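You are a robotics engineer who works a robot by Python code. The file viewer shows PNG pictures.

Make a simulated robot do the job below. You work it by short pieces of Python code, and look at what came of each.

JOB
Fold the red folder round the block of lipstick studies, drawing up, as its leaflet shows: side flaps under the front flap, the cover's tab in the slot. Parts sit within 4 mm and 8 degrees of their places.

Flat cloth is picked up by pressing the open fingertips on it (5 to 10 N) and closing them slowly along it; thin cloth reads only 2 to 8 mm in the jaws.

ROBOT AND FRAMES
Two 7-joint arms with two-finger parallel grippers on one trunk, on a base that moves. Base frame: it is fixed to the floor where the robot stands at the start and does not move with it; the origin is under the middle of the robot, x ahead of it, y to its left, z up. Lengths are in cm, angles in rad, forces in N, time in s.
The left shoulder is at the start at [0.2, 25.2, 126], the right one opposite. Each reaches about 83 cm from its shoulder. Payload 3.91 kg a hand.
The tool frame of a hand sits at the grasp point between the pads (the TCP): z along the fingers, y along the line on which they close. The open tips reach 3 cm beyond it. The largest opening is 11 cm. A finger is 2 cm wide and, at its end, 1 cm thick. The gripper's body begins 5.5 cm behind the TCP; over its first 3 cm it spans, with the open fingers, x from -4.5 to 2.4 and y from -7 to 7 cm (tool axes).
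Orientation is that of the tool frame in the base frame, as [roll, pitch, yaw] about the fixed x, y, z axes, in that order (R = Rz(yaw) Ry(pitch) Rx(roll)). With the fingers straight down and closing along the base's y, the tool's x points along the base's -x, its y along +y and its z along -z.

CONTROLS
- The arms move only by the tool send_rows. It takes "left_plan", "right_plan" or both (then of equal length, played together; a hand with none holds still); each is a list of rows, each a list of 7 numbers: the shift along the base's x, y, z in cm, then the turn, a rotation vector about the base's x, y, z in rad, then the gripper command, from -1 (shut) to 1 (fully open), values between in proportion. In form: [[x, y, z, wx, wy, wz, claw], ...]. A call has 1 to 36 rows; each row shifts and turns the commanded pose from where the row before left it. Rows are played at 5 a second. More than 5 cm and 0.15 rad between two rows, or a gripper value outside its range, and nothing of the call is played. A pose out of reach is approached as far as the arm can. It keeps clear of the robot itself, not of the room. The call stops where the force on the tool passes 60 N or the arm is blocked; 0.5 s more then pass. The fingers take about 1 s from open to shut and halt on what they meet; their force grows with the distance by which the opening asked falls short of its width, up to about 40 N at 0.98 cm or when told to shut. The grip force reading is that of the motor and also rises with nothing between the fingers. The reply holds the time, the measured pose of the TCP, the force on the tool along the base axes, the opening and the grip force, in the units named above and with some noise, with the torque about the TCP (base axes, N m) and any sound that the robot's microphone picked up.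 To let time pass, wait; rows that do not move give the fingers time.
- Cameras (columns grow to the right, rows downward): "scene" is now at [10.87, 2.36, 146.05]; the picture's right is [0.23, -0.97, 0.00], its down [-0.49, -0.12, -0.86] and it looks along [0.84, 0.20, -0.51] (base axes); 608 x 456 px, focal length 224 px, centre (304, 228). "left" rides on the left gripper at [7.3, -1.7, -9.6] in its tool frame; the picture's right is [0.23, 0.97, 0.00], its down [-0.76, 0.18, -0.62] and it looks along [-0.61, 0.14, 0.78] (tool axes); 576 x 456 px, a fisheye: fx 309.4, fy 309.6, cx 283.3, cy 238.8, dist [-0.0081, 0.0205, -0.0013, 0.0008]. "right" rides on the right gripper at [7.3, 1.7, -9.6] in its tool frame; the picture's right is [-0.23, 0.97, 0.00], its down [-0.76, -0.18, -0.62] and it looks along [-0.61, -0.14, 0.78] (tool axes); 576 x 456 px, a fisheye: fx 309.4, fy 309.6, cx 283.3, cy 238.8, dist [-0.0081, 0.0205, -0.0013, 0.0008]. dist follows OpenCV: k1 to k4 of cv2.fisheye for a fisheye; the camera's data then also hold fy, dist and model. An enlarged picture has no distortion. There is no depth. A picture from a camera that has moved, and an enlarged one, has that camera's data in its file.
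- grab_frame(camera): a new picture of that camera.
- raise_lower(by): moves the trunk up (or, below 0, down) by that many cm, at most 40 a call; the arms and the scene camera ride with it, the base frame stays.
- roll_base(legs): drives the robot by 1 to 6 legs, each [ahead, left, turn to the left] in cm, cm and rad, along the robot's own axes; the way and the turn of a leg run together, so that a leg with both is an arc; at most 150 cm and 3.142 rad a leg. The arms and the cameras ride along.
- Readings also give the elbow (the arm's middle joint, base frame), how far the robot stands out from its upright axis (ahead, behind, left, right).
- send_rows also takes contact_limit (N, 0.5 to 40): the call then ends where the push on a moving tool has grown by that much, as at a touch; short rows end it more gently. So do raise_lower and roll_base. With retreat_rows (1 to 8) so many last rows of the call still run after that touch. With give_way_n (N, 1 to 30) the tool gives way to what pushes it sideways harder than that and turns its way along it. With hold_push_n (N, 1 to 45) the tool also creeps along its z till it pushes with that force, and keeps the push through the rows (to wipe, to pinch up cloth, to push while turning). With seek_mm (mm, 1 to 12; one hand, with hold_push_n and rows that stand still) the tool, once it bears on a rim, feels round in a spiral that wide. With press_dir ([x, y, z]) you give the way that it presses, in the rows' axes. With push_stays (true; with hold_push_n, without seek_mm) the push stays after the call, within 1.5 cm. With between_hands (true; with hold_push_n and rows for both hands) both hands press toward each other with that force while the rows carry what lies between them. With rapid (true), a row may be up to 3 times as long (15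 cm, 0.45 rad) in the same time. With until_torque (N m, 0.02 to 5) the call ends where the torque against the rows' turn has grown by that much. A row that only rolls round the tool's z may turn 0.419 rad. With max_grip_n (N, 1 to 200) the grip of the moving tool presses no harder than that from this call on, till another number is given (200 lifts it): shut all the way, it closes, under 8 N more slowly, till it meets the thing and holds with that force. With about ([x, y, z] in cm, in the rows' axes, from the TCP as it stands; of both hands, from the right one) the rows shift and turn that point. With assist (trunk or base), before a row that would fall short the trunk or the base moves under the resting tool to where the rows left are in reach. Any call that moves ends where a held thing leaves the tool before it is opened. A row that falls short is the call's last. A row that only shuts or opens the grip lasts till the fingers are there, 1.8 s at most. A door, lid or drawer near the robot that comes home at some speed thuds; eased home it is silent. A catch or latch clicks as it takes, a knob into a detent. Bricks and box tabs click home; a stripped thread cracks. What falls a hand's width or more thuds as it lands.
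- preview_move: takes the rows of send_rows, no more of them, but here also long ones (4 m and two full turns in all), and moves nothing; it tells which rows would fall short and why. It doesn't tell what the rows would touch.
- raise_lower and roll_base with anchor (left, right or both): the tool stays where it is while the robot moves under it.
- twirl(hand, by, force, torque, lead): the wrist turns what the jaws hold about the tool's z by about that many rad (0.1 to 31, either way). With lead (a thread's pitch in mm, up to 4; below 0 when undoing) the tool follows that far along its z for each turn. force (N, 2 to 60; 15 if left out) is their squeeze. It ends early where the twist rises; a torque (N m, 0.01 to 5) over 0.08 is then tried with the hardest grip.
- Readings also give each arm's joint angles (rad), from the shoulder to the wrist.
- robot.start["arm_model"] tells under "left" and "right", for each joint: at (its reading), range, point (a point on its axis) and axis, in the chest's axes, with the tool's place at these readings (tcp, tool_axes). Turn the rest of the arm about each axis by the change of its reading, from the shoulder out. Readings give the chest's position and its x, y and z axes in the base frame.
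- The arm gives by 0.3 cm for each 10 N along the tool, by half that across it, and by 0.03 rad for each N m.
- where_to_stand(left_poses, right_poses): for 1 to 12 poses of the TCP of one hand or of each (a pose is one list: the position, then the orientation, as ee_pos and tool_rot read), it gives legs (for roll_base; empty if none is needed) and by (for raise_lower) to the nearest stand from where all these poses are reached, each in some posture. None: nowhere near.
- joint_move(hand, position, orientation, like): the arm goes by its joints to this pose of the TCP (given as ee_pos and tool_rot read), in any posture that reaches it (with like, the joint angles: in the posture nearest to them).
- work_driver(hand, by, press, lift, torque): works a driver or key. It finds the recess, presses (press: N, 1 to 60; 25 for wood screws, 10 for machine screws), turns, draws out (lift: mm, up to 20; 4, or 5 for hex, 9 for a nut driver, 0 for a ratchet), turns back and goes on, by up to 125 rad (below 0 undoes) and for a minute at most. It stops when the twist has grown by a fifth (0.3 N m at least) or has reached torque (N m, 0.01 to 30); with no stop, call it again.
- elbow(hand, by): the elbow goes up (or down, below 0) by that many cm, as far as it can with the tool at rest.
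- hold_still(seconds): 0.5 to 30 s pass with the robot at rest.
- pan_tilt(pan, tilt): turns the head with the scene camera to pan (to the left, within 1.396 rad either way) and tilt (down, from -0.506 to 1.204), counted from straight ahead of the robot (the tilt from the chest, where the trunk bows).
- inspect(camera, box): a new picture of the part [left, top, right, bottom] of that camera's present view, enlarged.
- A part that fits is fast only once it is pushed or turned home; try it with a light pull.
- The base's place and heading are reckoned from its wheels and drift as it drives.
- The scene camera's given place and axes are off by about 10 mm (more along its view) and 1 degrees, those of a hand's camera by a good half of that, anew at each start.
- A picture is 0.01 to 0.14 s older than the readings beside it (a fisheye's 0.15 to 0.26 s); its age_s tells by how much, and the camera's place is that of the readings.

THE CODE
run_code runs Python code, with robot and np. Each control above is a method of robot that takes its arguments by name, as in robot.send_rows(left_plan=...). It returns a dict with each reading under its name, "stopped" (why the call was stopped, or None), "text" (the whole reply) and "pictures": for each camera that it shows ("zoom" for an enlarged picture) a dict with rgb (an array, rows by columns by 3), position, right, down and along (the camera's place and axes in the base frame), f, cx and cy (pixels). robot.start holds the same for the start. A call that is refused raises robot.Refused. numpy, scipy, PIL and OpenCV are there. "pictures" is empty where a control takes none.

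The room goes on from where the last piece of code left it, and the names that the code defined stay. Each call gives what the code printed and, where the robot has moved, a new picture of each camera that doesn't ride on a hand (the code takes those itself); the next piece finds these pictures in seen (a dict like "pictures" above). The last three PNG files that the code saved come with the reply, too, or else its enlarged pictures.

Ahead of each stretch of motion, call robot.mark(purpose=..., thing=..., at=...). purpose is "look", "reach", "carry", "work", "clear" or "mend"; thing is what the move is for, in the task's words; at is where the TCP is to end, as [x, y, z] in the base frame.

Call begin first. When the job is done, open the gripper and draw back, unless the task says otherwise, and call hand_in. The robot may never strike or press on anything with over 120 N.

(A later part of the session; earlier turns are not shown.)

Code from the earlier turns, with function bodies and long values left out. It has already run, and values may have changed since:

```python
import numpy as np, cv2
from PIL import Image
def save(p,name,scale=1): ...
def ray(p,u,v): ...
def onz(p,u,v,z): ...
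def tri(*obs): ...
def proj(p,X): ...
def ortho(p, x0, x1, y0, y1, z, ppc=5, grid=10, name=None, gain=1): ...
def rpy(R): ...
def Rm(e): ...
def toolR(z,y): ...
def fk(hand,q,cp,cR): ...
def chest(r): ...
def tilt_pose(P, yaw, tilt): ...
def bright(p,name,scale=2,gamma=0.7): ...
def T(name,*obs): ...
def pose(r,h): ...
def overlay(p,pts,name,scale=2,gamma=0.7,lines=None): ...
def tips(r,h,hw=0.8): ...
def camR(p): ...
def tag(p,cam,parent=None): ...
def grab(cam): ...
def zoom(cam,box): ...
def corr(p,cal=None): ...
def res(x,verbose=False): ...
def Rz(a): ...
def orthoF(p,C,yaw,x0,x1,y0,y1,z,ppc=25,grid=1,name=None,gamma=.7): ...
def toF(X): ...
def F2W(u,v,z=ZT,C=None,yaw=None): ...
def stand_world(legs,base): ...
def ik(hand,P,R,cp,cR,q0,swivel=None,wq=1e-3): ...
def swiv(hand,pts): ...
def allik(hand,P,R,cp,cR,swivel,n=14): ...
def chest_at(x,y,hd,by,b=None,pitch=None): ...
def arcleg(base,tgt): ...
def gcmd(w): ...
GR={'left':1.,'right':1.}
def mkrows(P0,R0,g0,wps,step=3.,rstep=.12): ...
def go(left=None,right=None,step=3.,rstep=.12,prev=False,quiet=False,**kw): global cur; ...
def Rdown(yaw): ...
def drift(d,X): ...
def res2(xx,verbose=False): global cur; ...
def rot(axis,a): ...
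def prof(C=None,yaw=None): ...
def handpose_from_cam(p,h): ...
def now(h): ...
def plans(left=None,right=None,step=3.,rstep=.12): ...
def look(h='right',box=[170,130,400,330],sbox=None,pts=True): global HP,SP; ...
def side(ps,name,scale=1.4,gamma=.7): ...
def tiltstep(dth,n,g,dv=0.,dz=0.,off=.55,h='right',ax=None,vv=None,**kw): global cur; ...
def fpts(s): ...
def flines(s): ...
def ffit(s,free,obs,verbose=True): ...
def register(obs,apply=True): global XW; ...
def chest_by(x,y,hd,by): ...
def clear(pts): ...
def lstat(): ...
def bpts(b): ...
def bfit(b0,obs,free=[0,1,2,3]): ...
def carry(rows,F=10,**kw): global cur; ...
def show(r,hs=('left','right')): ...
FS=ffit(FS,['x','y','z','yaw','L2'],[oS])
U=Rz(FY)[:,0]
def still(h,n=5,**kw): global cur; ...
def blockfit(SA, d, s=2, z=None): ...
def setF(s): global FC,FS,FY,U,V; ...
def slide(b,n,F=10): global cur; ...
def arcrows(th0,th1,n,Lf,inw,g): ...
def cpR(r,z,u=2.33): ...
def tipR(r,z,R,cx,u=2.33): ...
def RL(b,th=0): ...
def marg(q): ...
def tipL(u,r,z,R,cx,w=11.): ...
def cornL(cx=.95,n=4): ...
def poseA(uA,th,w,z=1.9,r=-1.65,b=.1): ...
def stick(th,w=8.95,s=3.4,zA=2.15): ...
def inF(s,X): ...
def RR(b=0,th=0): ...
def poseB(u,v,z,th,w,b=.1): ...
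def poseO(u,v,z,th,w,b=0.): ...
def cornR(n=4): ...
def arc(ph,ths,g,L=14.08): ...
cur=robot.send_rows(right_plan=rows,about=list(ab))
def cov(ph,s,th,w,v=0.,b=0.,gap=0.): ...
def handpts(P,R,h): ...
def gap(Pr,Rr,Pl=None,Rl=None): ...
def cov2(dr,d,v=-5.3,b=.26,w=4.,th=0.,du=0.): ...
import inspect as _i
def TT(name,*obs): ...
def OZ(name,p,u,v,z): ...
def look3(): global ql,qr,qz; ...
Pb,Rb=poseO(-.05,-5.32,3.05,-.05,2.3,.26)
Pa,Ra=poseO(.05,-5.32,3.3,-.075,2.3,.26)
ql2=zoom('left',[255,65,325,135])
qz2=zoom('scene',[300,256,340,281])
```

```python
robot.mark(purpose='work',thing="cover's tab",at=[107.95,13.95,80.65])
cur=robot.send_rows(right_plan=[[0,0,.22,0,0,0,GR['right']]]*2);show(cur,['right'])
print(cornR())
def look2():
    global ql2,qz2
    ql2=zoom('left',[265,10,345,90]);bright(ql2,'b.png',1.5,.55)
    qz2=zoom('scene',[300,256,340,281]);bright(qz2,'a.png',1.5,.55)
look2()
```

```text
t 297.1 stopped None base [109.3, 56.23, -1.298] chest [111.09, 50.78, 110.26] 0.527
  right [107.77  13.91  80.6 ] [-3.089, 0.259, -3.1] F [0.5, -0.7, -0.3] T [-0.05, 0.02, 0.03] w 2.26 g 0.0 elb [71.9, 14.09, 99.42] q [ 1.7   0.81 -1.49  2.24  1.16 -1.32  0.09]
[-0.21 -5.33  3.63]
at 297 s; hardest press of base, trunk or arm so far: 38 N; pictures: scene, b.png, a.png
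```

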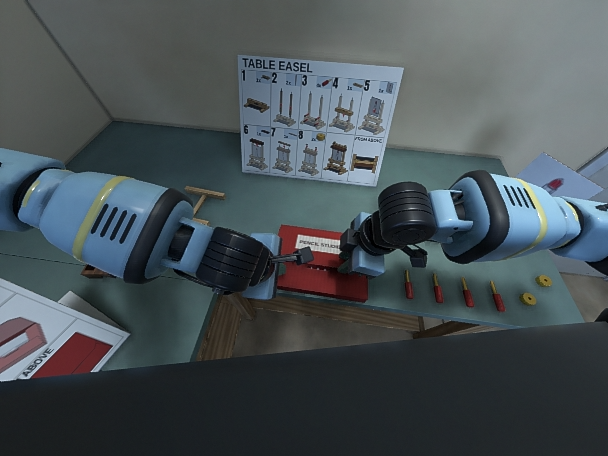

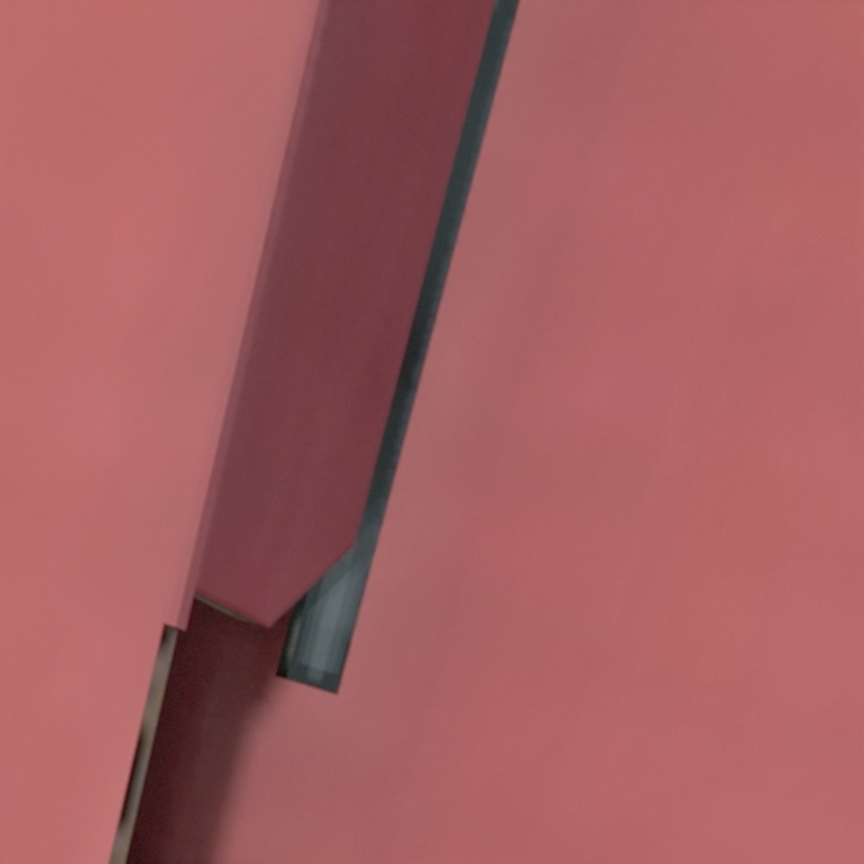

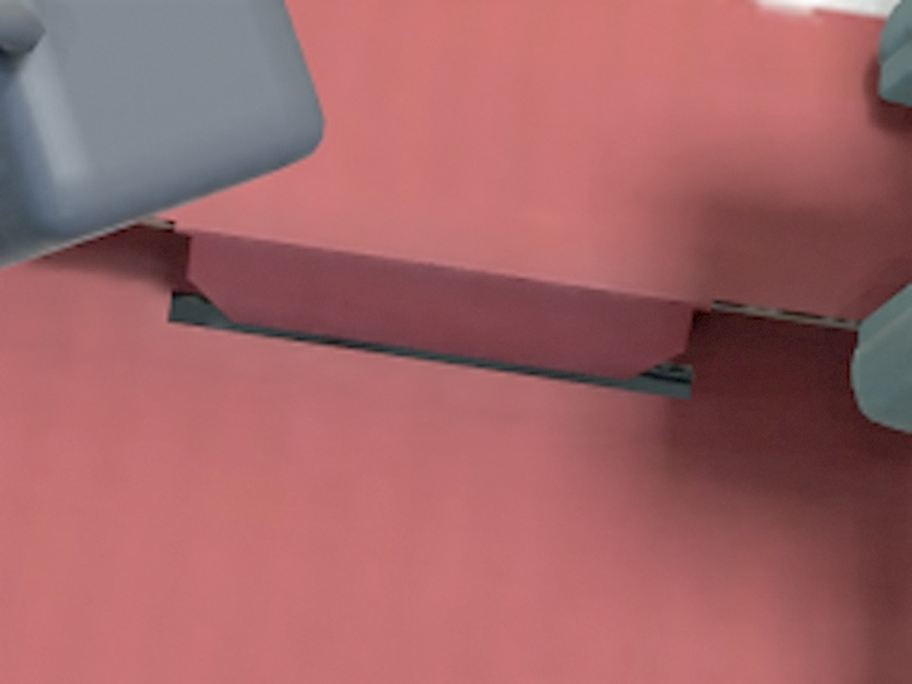

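```python
robot.mark(purpose='work',thing="cover's tab",at=[107.9,14.0,79.95])
d_=-.16*U+np.array([0,0,-.7])
cur=robot.send_rows(right_plan=[[*map(float,d_/4),0,0,0,GR['right']]]*4,contact_limit=7);show(cur,['right'])
print(cornR());look2();qr=zoom('right',[200,130,400,290]);bright(qr,'c.png',1.5)
```

```text
t 298.4 stopped None base [109.3, 56.23, -1.298] chest [111.09, 50.78, 110.26] 0.527
  right [107.89  14.17  79.91] [-3.092, 0.258, -3.101] F [-0.8, 0.4, 0.6] T [0.0, 0.01, 0.0] w 2.23 g 0.0 elb [72.4, 14.47, 99.37] q [ 1.69  0.81 -1.5   2.23  1.13 -1.32  0.09]
[-0.3  -5.23  2.89]
at 298 s; hardest press of base, trunk or arm so far: 38 N; pictures: scene, b.png, a.png, c.png
```

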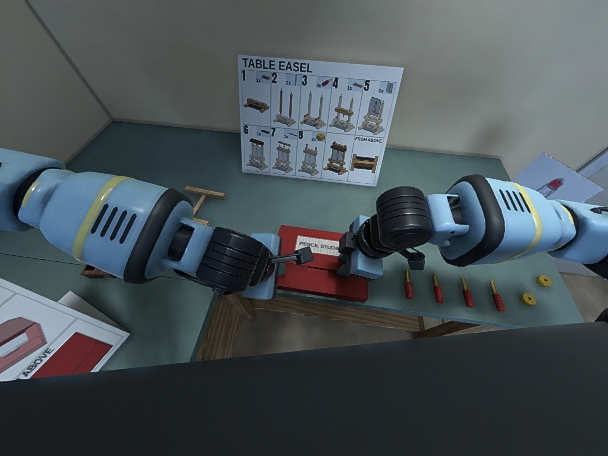

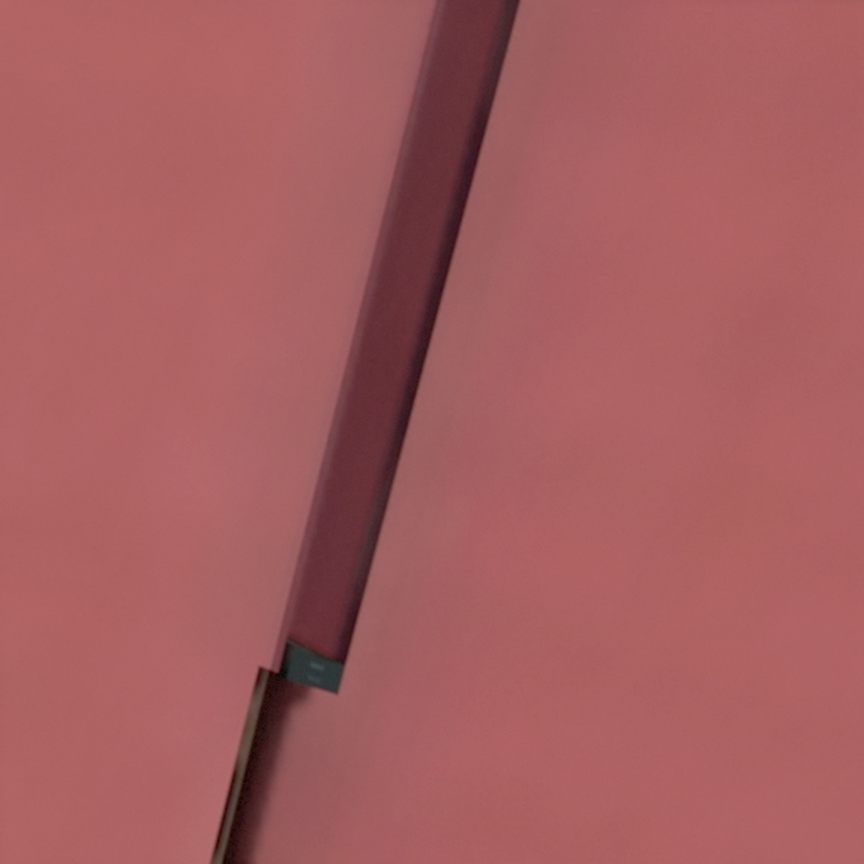

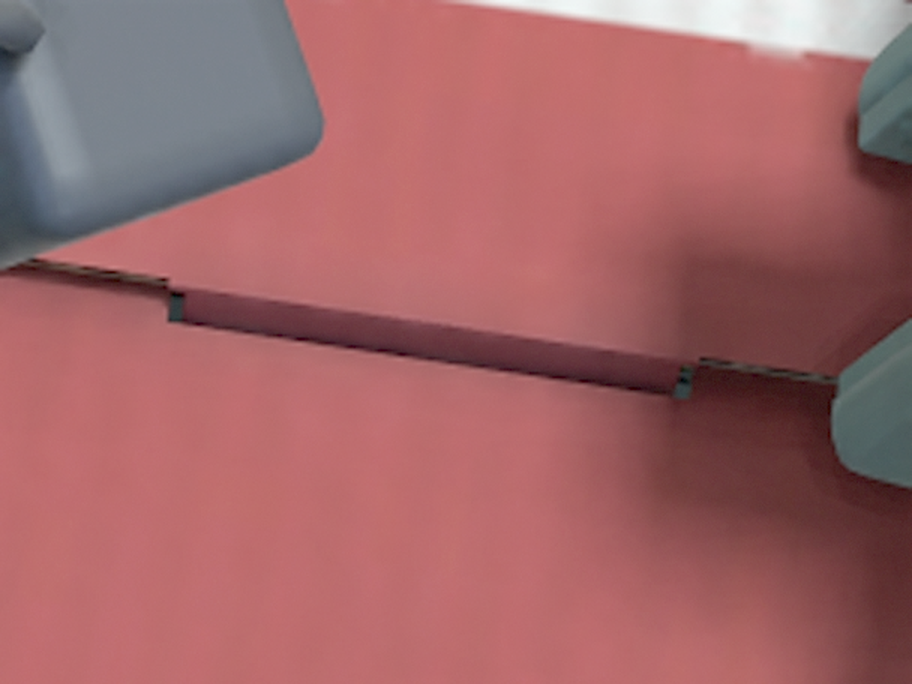

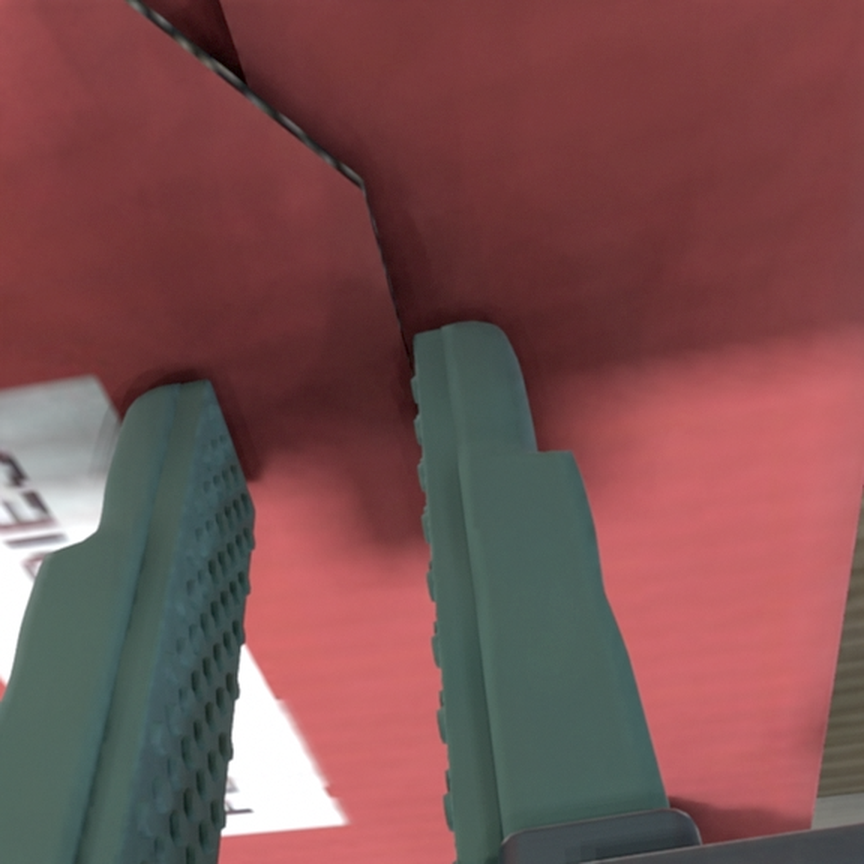

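```python
Pb,Rb=poseO(-.45,-5.23,2.2,.04,2.3,.26)
robot.mark(purpose='work',thing="cover's tab",at=[float(x) for x in Pb])
go(right=[(Pb,Rb,GR['right'],5)],contact_limit=10)
print(cur['text'][:400])
print(cornR());look2();qr=zoom('right',[200,130,400,290]);bright(qr,'c.png',1.5)
```

```text
t 300.2 stopped stopped in row 5 (right hand): the force on the tool changed by as much as was asked; the commanded pose now lies on the row's line, as far along as the tool got base [109.3, 56.23, -1.298] chest [111.09, 50.8, 110.26] 0.527
  right [107.91  14.2   79.7 ] [3.117, 0.265, -3.115] F [-1.6, -0.9, 1.2] T [-0.01, 0.06, -0.02] w 2.26 g 0.1 elb [72.31, 14.57, 99.46] q [ 1.68  0.81 -1.48  2.19  1.23 -1.3   0.04]
  !! heard: click
t: 300.2
left_ee_pos: [122.41, 18.5, 79.57]
left_tool_rot: [-2.777, -0.188, -3.129]
left_contact_force: [-0.3, 0.6, 5.1]
left_still pressing with: 6
left_wrist_torque: [0.0, -0.03, 0.05]
left_gripper_width: 0.0
left_grasp_force: 31.5
left_joint angles: [2.142, 0.379, -2.046, 2.194, -2.246, 1.044, 0.255]
left_elbow: [153.82, 27.72, 109.51]
right_ee_pos: [107.91, 14.2, 79.7]
right_tool_rot: [3.117, 
[-0.54 -5.16  2.53]
at 300 s; hardest press of base, trunk or arm so far: 38 N; pictures: scene, b.png, a.png, c.png
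```

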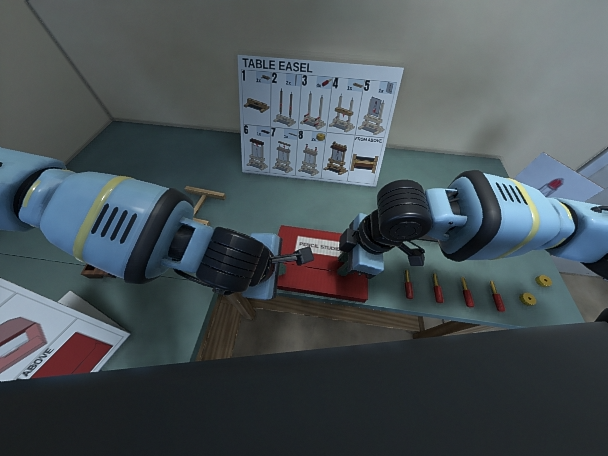

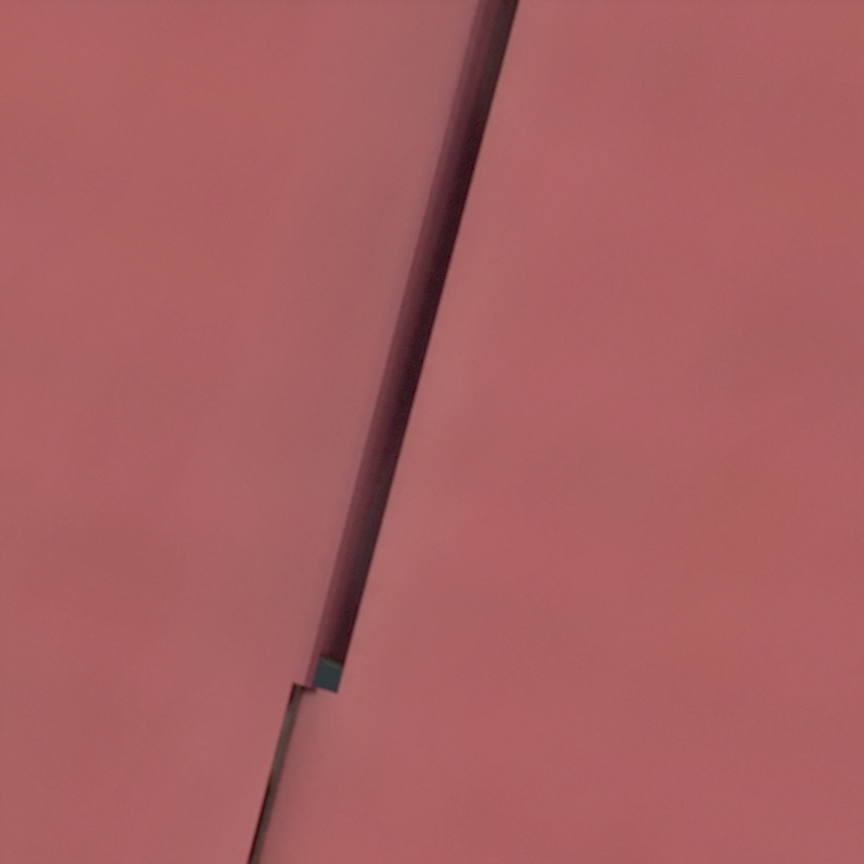

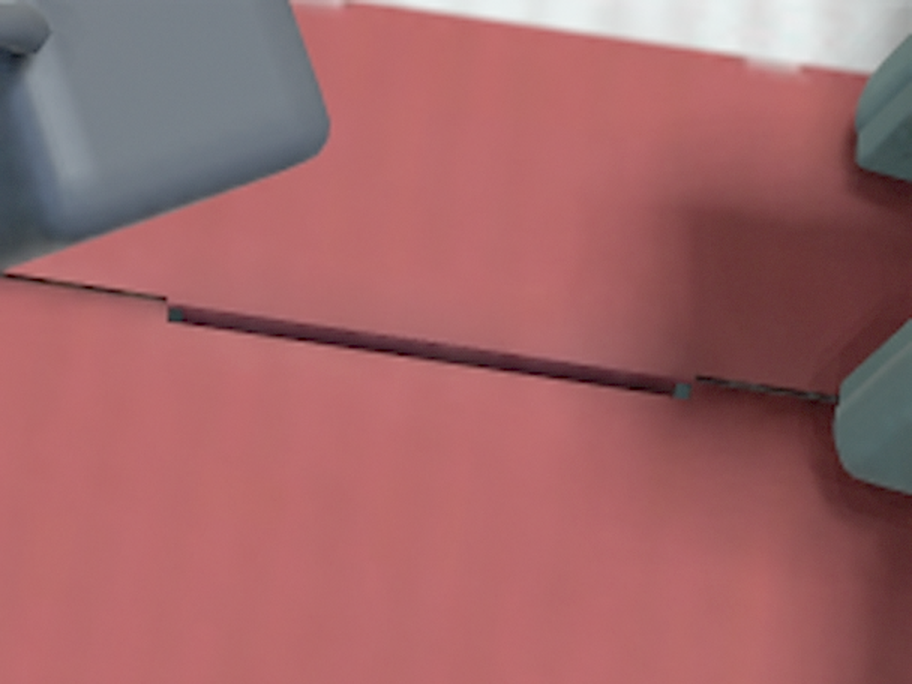

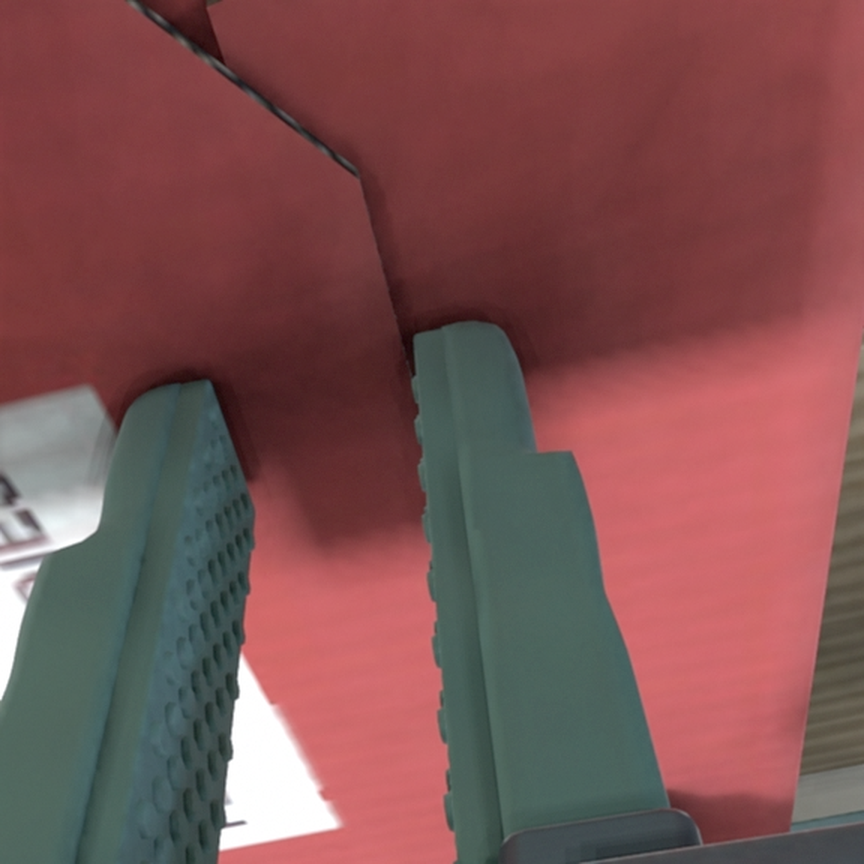

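```python
robot.mark(purpose='clear',thing='red folder',at=[107.4,14.2,84.7])
gl,gr=GR['left'],GR['right']
cur=robot.send_rows(left_plan=[[0,0,z_,0,0,0,gl] for z_ in (0,.5,1,1.5,2)],right_plan=[[x_,0,z_,0,0,0,gr] for x_,z_ in ((0,.5),(0,1),(-.1,1.2),(-.2,1.2),(-.2,1.1))]);show(cur);lstat()
qz=zoom('scene',[255,210,385,315]);bright(qz,'a.png',1.5)
ql=grab('left');bright(ql,'b.png',1.7)
qr=grab('right');bright(qr,'c.png',1.7)
```

```text
t 301.6 stopped None base [109.3, 56.23, -1.298] chest [111.1, 50.78, 110.3] 0.527
  left [122.61  18.5   84.16] [-2.783, -0.186, -3.129] F [0.0, 0.5, -0.3] T [-0.05, 0.03, 0.01] w 0.0 g 31.2 elb [154.71, 28.34, 112.78] q [ 2.25  0.4  -1.99  2.25 -2.1   1.06  0.22]
  right [107.57  14.34  84.61] [3.115, 0.264, -3.116] F [-0.1, 0.4, -0.5] T [0.03, -0.04, -0.01] w 2.24 g 0.0 elb [71.78, 13.67, 101.41] q [ 1.76  0.83 -1.42  2.25  1.34 -1.37  0.06]
   left swivel 0.31 clear 16.3  right swivel -0.15
at 302 s; hardest press of base, trunk or arm so far: 38 N; pictures: scene, a.png, b.png, c.png
```

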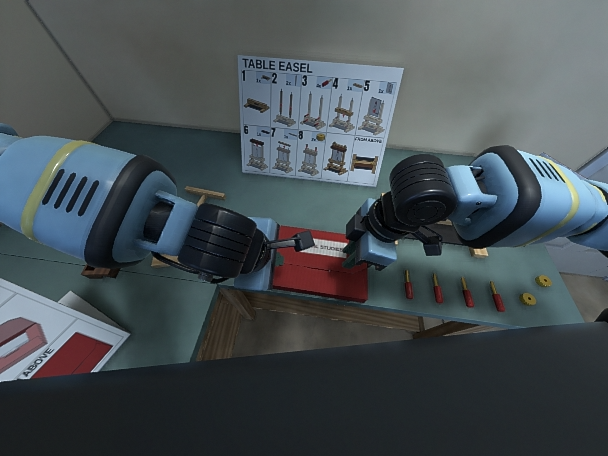

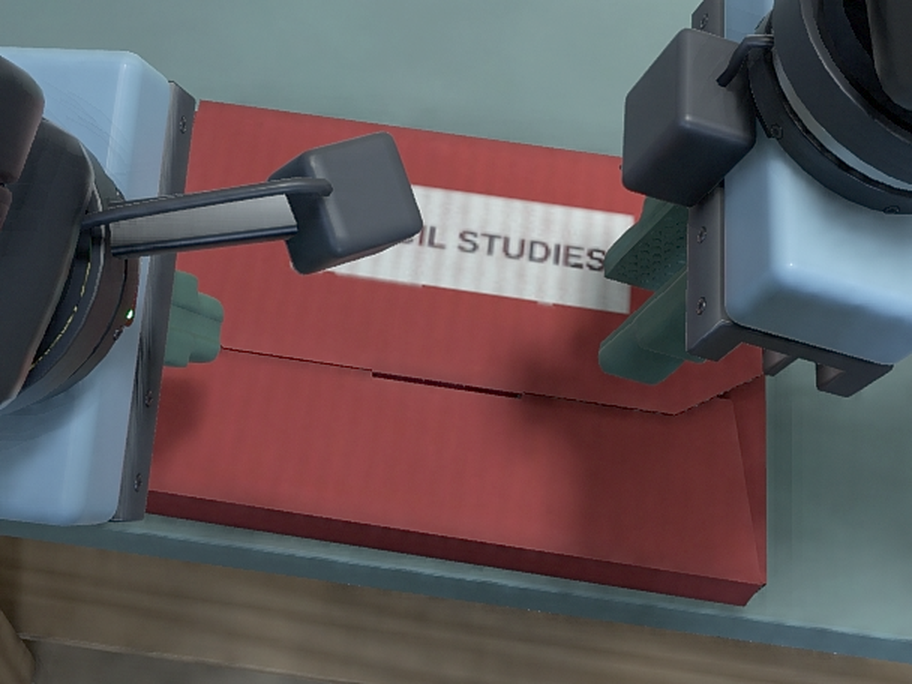

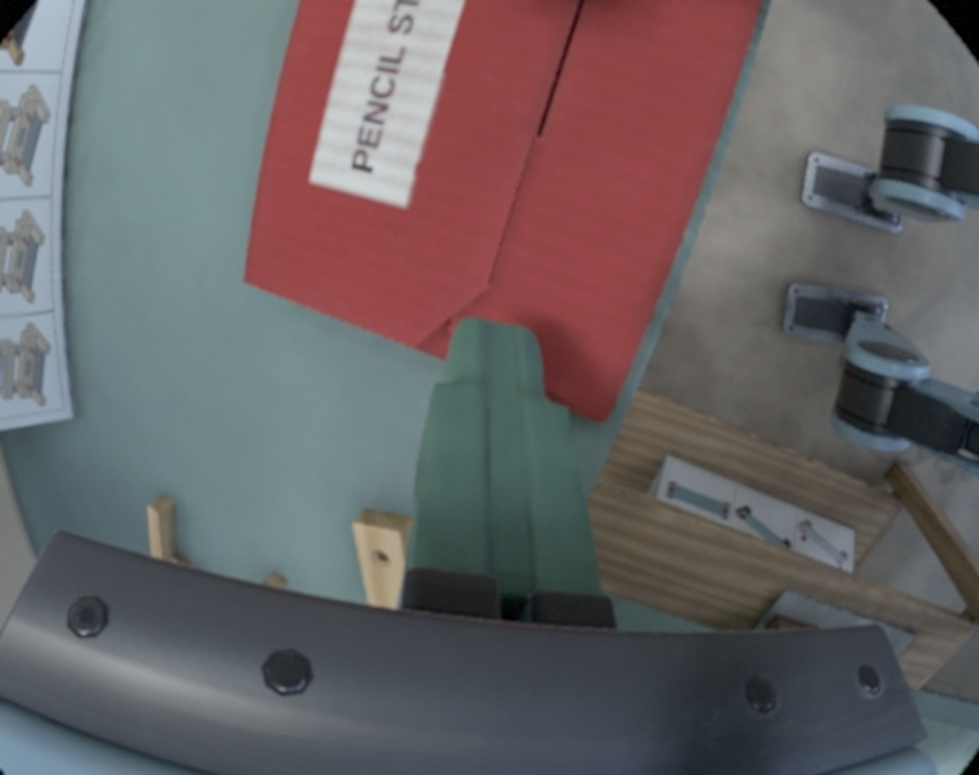

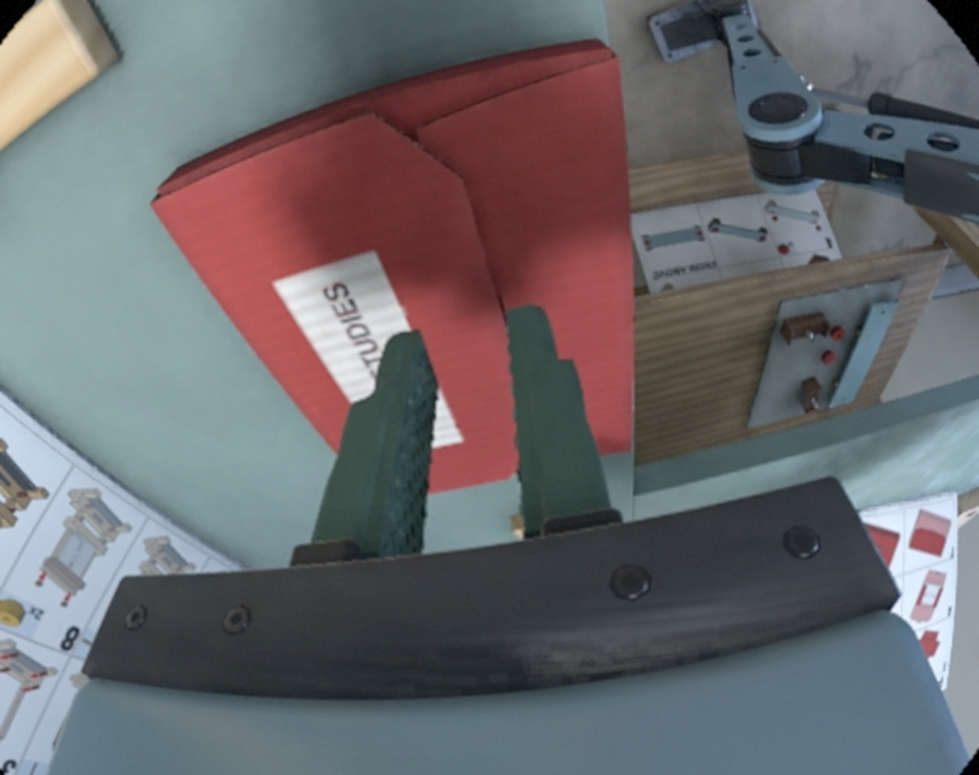

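```python
s_=dict(FS);s_.update(C1=np.pi/2,C2=np.pi/2,C3=np.pi/2,F1=np.pi/2,F2=np.pi/2)
obs_=[(qr,1.7,{'ChR':(152,204),'CsR':(372,114),'CeR':(464,181),'FhR':(618,56),'FeR':(417,130)}),
(ql,1.7,{'ChL':(245,281),'CsL':(416,346),'CeL':(489,287),'FhL':(606,421),'slotL':(541,135)}),
(qz,1.5,{'ChL':(198,100),'CeR':(676,415),'CsR':(764,377),'FhR':(765,583),'nRf':(745,604),'slotL':(372,375),'slotR':(521,396)})]
t_=ffit(s_,['x','y','z','yaw','F1','F2','C1','C2'],obs_)
t_=ffit(s_,['x','y','yaw','F1','F2','C1','C2'],obs_)
za=zoom('right',[70,10,230,140]);bright(za,'a.png',1.5,.55)
zb=zoom('right',[250,0,390,110]);bright(zb,'b.png',1.5,.55)
import glob,os;print(sorted(glob.glob('*.png'),key=os.path.getmtime)[:60])
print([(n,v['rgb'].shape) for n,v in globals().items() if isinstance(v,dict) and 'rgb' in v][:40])
```

```text
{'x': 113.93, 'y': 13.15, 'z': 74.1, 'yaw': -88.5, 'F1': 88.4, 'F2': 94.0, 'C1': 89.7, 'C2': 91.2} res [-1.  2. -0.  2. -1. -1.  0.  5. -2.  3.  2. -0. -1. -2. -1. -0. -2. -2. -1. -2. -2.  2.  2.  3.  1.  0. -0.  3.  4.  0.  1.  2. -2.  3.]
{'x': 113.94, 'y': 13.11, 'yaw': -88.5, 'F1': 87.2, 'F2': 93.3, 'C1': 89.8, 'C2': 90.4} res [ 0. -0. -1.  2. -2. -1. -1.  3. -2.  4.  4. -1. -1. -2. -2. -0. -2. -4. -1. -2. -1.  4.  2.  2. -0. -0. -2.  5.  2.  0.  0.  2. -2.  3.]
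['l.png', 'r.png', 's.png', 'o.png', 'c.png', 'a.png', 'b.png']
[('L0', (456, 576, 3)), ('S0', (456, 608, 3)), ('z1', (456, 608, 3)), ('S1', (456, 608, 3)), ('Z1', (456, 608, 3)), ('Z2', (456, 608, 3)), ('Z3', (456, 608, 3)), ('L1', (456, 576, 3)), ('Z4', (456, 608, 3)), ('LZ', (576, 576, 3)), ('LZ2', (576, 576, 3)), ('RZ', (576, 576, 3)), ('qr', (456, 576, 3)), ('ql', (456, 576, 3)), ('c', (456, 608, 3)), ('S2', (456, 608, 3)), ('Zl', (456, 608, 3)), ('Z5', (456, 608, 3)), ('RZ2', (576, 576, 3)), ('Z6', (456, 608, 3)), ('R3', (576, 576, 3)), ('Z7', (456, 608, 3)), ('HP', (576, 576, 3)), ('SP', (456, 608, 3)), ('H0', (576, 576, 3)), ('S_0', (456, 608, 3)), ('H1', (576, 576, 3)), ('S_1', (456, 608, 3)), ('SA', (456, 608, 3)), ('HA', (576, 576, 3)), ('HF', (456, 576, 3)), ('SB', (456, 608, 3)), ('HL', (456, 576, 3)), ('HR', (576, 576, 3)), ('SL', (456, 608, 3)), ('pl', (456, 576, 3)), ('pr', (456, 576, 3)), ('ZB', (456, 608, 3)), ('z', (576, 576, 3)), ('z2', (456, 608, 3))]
at 302 s; hardest press of base, trunk or arm so far: 38 N; pictures: a.png, b.png
```

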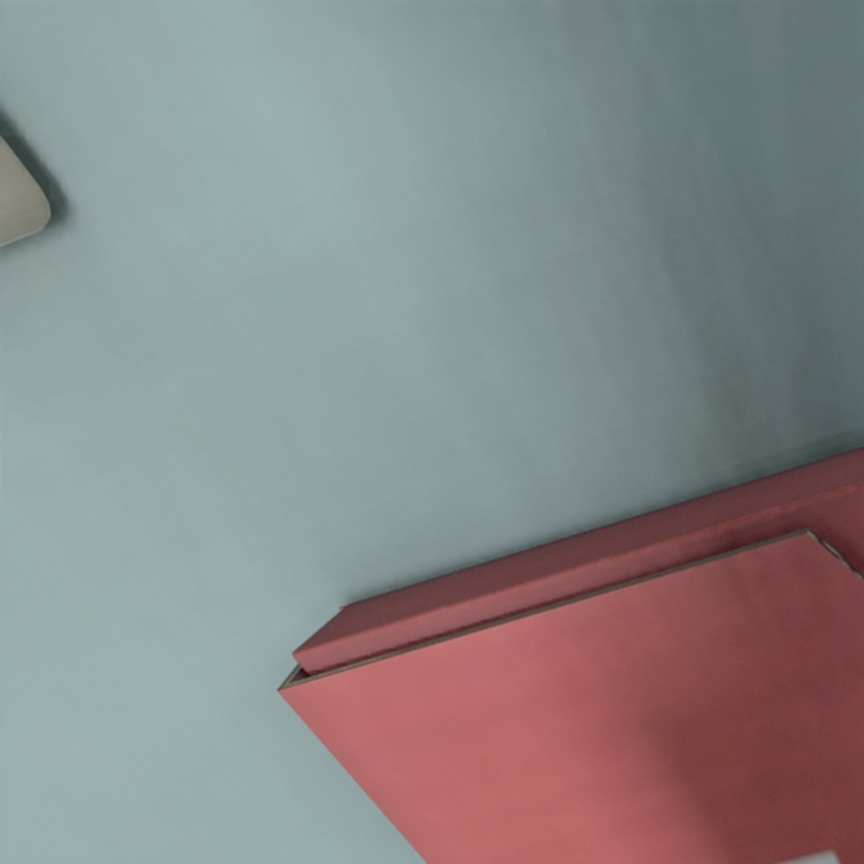

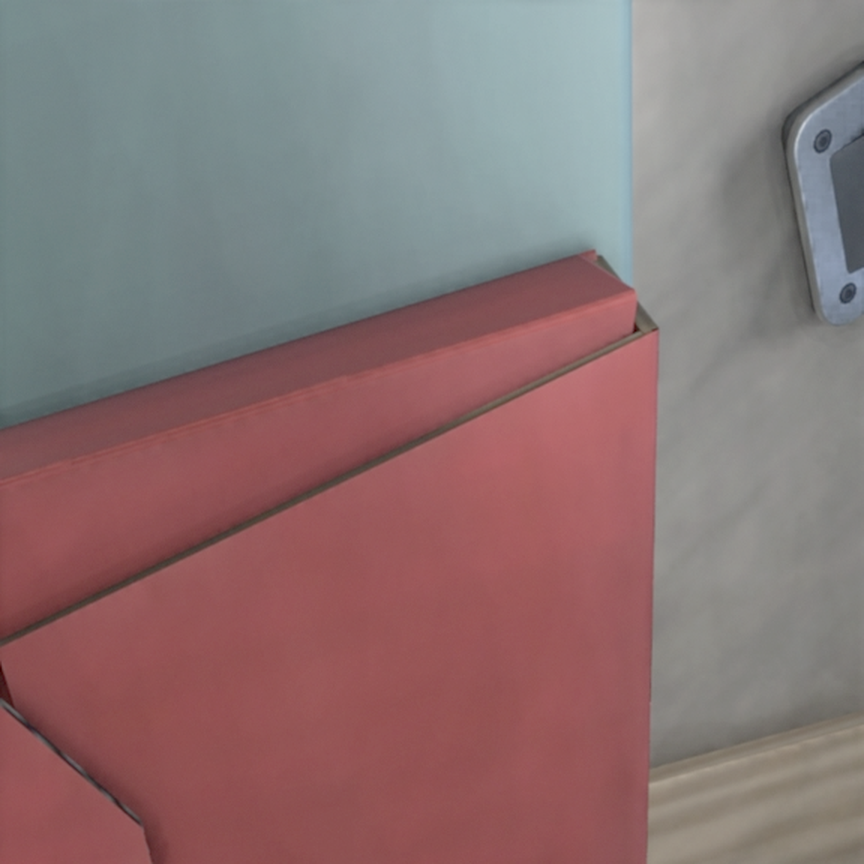

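```python
obs2=obs_+[(za,1.5,{'nRc':(341,606),'Rhc':(293,654),'ChR':(278,689),'CsR':(808,530)}),(zb,1.5,{'nRf':(595,252),'Rhf':(634,290),'FhR':(658,329)})]
t_=ffit(t_,['x','y','z','yaw','F1','F2','C1','C2','R1'],obs2)
zc=zoom('left',[215,150,385,270]);bright(zc,'a.png',1.5,.55)
ims=[Image.fromarray(globals()[n]['rgb']) for n in ('z1','Z1','Z2','Z3','Z4','Zl')]
M=Image.new('RGB',(608*3,456*2))
for i,im in enumerate(ims): M.paste(im,(608*(i%3),456*(i//3)))
M.save('b.png')
```

```text
{'x': 113.85, 'y': 13.24, 'z': 74.09, 'yaw': -88.4, 'F1': 89.5, 'F2': 91.6, 'C1': 88.2, 'C2': 92.6, 'R1': 84.9} res [-2.  0. -1. -0. -1. -3.  1.  2. -2.  2.  3. -1.  0. -3.  0. -2.  0. -4. -0. -4. -0.  3.  5.  3.  3.  0.  2.  4.  6.  3.  3.  2.  1.  3.  3. -1. -2. -1.  2.
  2. -2.  3. -7.  0.  5.  1.  0.  4.]
at 302 s; hardest press of base, trunk or arm so far: 38 N; pictures: a.png, b.png
```

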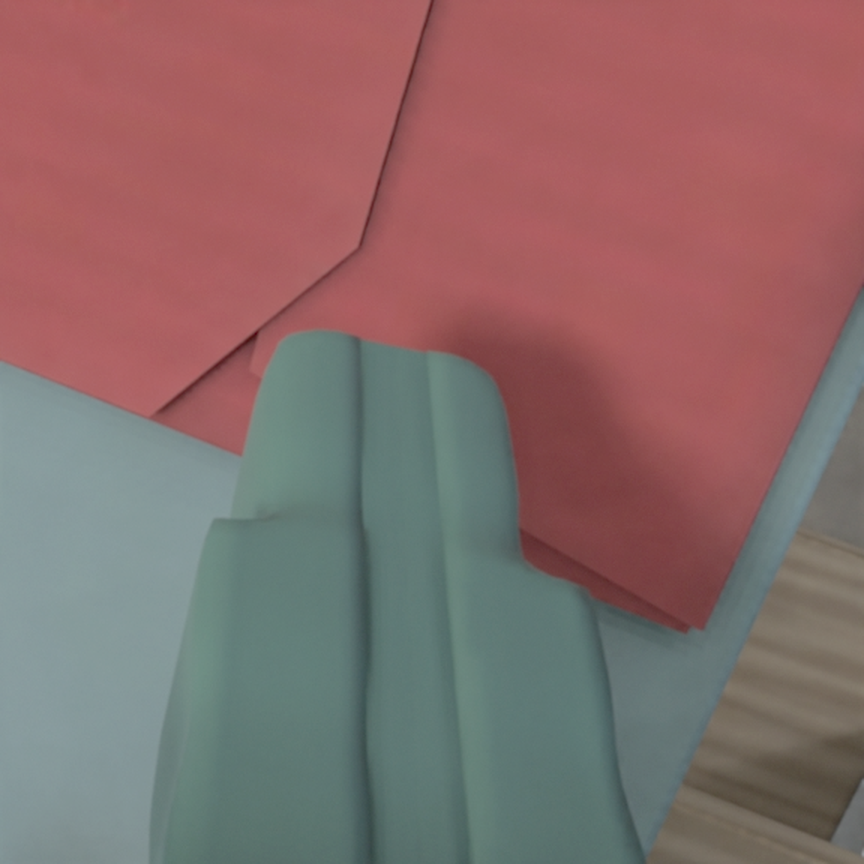

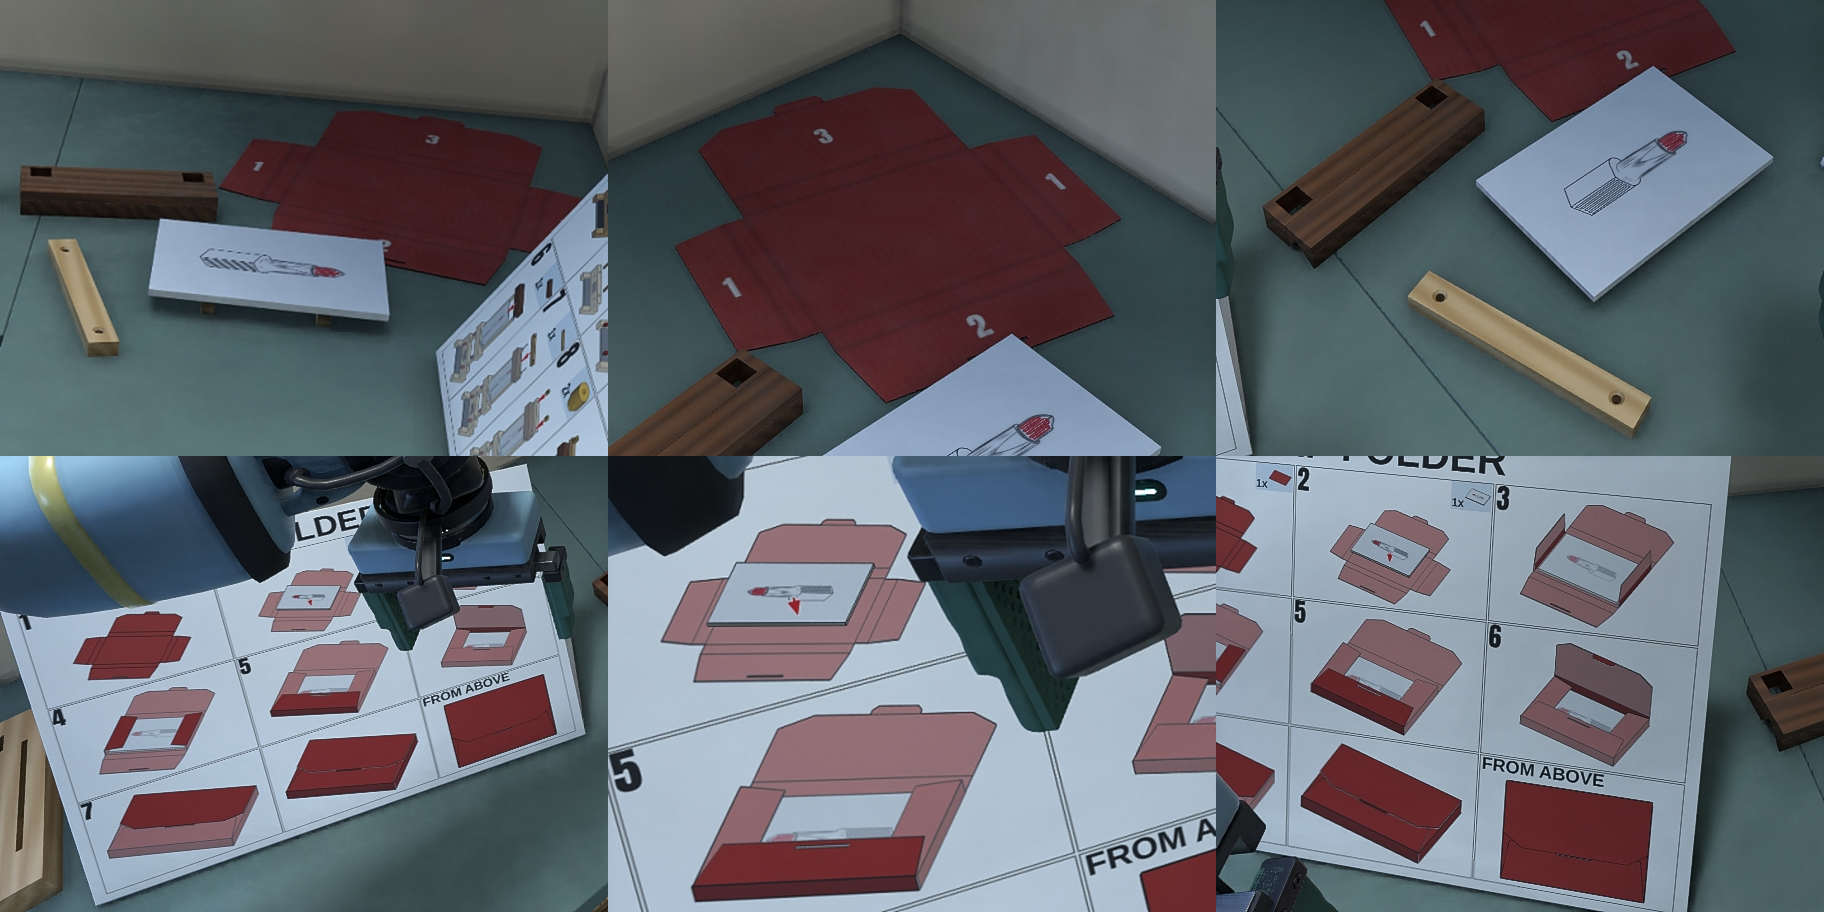

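```python
Pl_,Rl_=np.array([124.5,21.,97.]),RL(.15,-.25)
Pr_,Rr_=np.array([102.,18.,98.]),RR(.26,0)
print(gap(Pr_,Rr_,Pl_,Rl_))
go(left=[(Pl_,Rl_,1.,6)],right=[(Pr_,Rr_,1.,6)],prev=True)
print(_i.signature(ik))
```

```text
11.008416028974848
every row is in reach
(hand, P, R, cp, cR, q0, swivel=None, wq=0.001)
at 302 s; hardest press of base, trunk or arm so far: 38 N; pictures: scene
```

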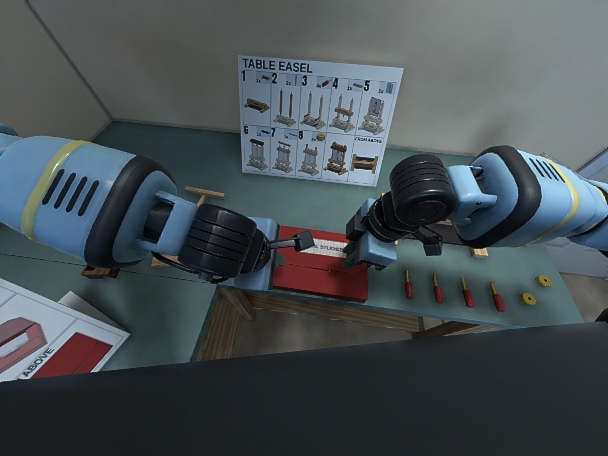

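```python
q0=np.array(cur['left_joint angles']);P0_,R0_=now('left');ok=True
for a_ in (.33,.66,1):
    for sw_ in (None,.31):
        r_=ik('left',P0_+(Pl_-P0_)*a_,Rl_,*chest(cur),q0,swivel=sw_);q_=r_[0] if isinstance(r_,tuple) else r_
        pts_=fk('left',q_,*chest(cur))[2];c_=clear(pts_);print(a_,sw_,np.round(q_,2),round(c_,1));ok&=c_>12 and q_[1]>0
if ok:
    robot.mark(purpose='clear',thing='red folder',at=[float(x) for x in Pr_])
    go(left=[(Pl_,Rl_,1.,7)],right=[(Pr_,Rr_,1.,7)]);lstat()
    qz=zoom('scene',[255,210,385,315]);bright(qz,'a.png',1.5)
    ql=grab('left');bright(ql,'b.png',1.7)
    qr=grab('right');bright(qr,'c.png',1.7)
```

```text
0.33 None [ 2.35  0.43 -1.9   2.24 -1.8   1.1   0.04] 18.5
0.33 0.31 [ 2.35  0.43 -1.9   2.24 -1.8   1.1   0.04] 18.5
0.66 None [ 2.42  0.48 -1.82  2.28 -1.67  1.15 -0.  ] 19.8
0.66 0.31 [ 2.43  0.47 -1.84  2.28 -1.67  1.14  0.  ] 20.2
1 None [ 2.48  0.52 -1.73  2.29 -1.55  1.22 -0.05] 21.1
1 0.31 [ 2.51  0.52 -1.77  2.29 -1.53  1.18 -0.05] 22.1
t 303.4 stopped None base [109.3, 56.24, -1.298] chest [111.01, 50.91, 110.62] 0.525
  left [124.24  21.05  96.75] [-2.891, -0.146, 3.132] F [-0.6, 0.3, -0.6] T [-0.02, 0.0, -0.01] w 11.02 g 0.1 elb [156.4, 32.2, 121.15] q [ 2.51  0.51 -1.78  2.29 -1.54  1.17 -0.04]
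  right [102.    17.94  98.13] [3.141, 0.258, -3.112] F [-0.8, 0.7, 0.6] T [0.02, -0.03, -0.01] w 10.99 g 0.1 elb [67.29, 15.78, 108.97] q [ 2.    0.99 -1.19  2.45  1.74 -1.55  0.14]
   left swivel 0.32 clear 22.4  right swivel -0.18
at 303 s; hardest press of base, trunk or arm so far: 38 N; pictures: scene, a.png, b.png, c.png
```

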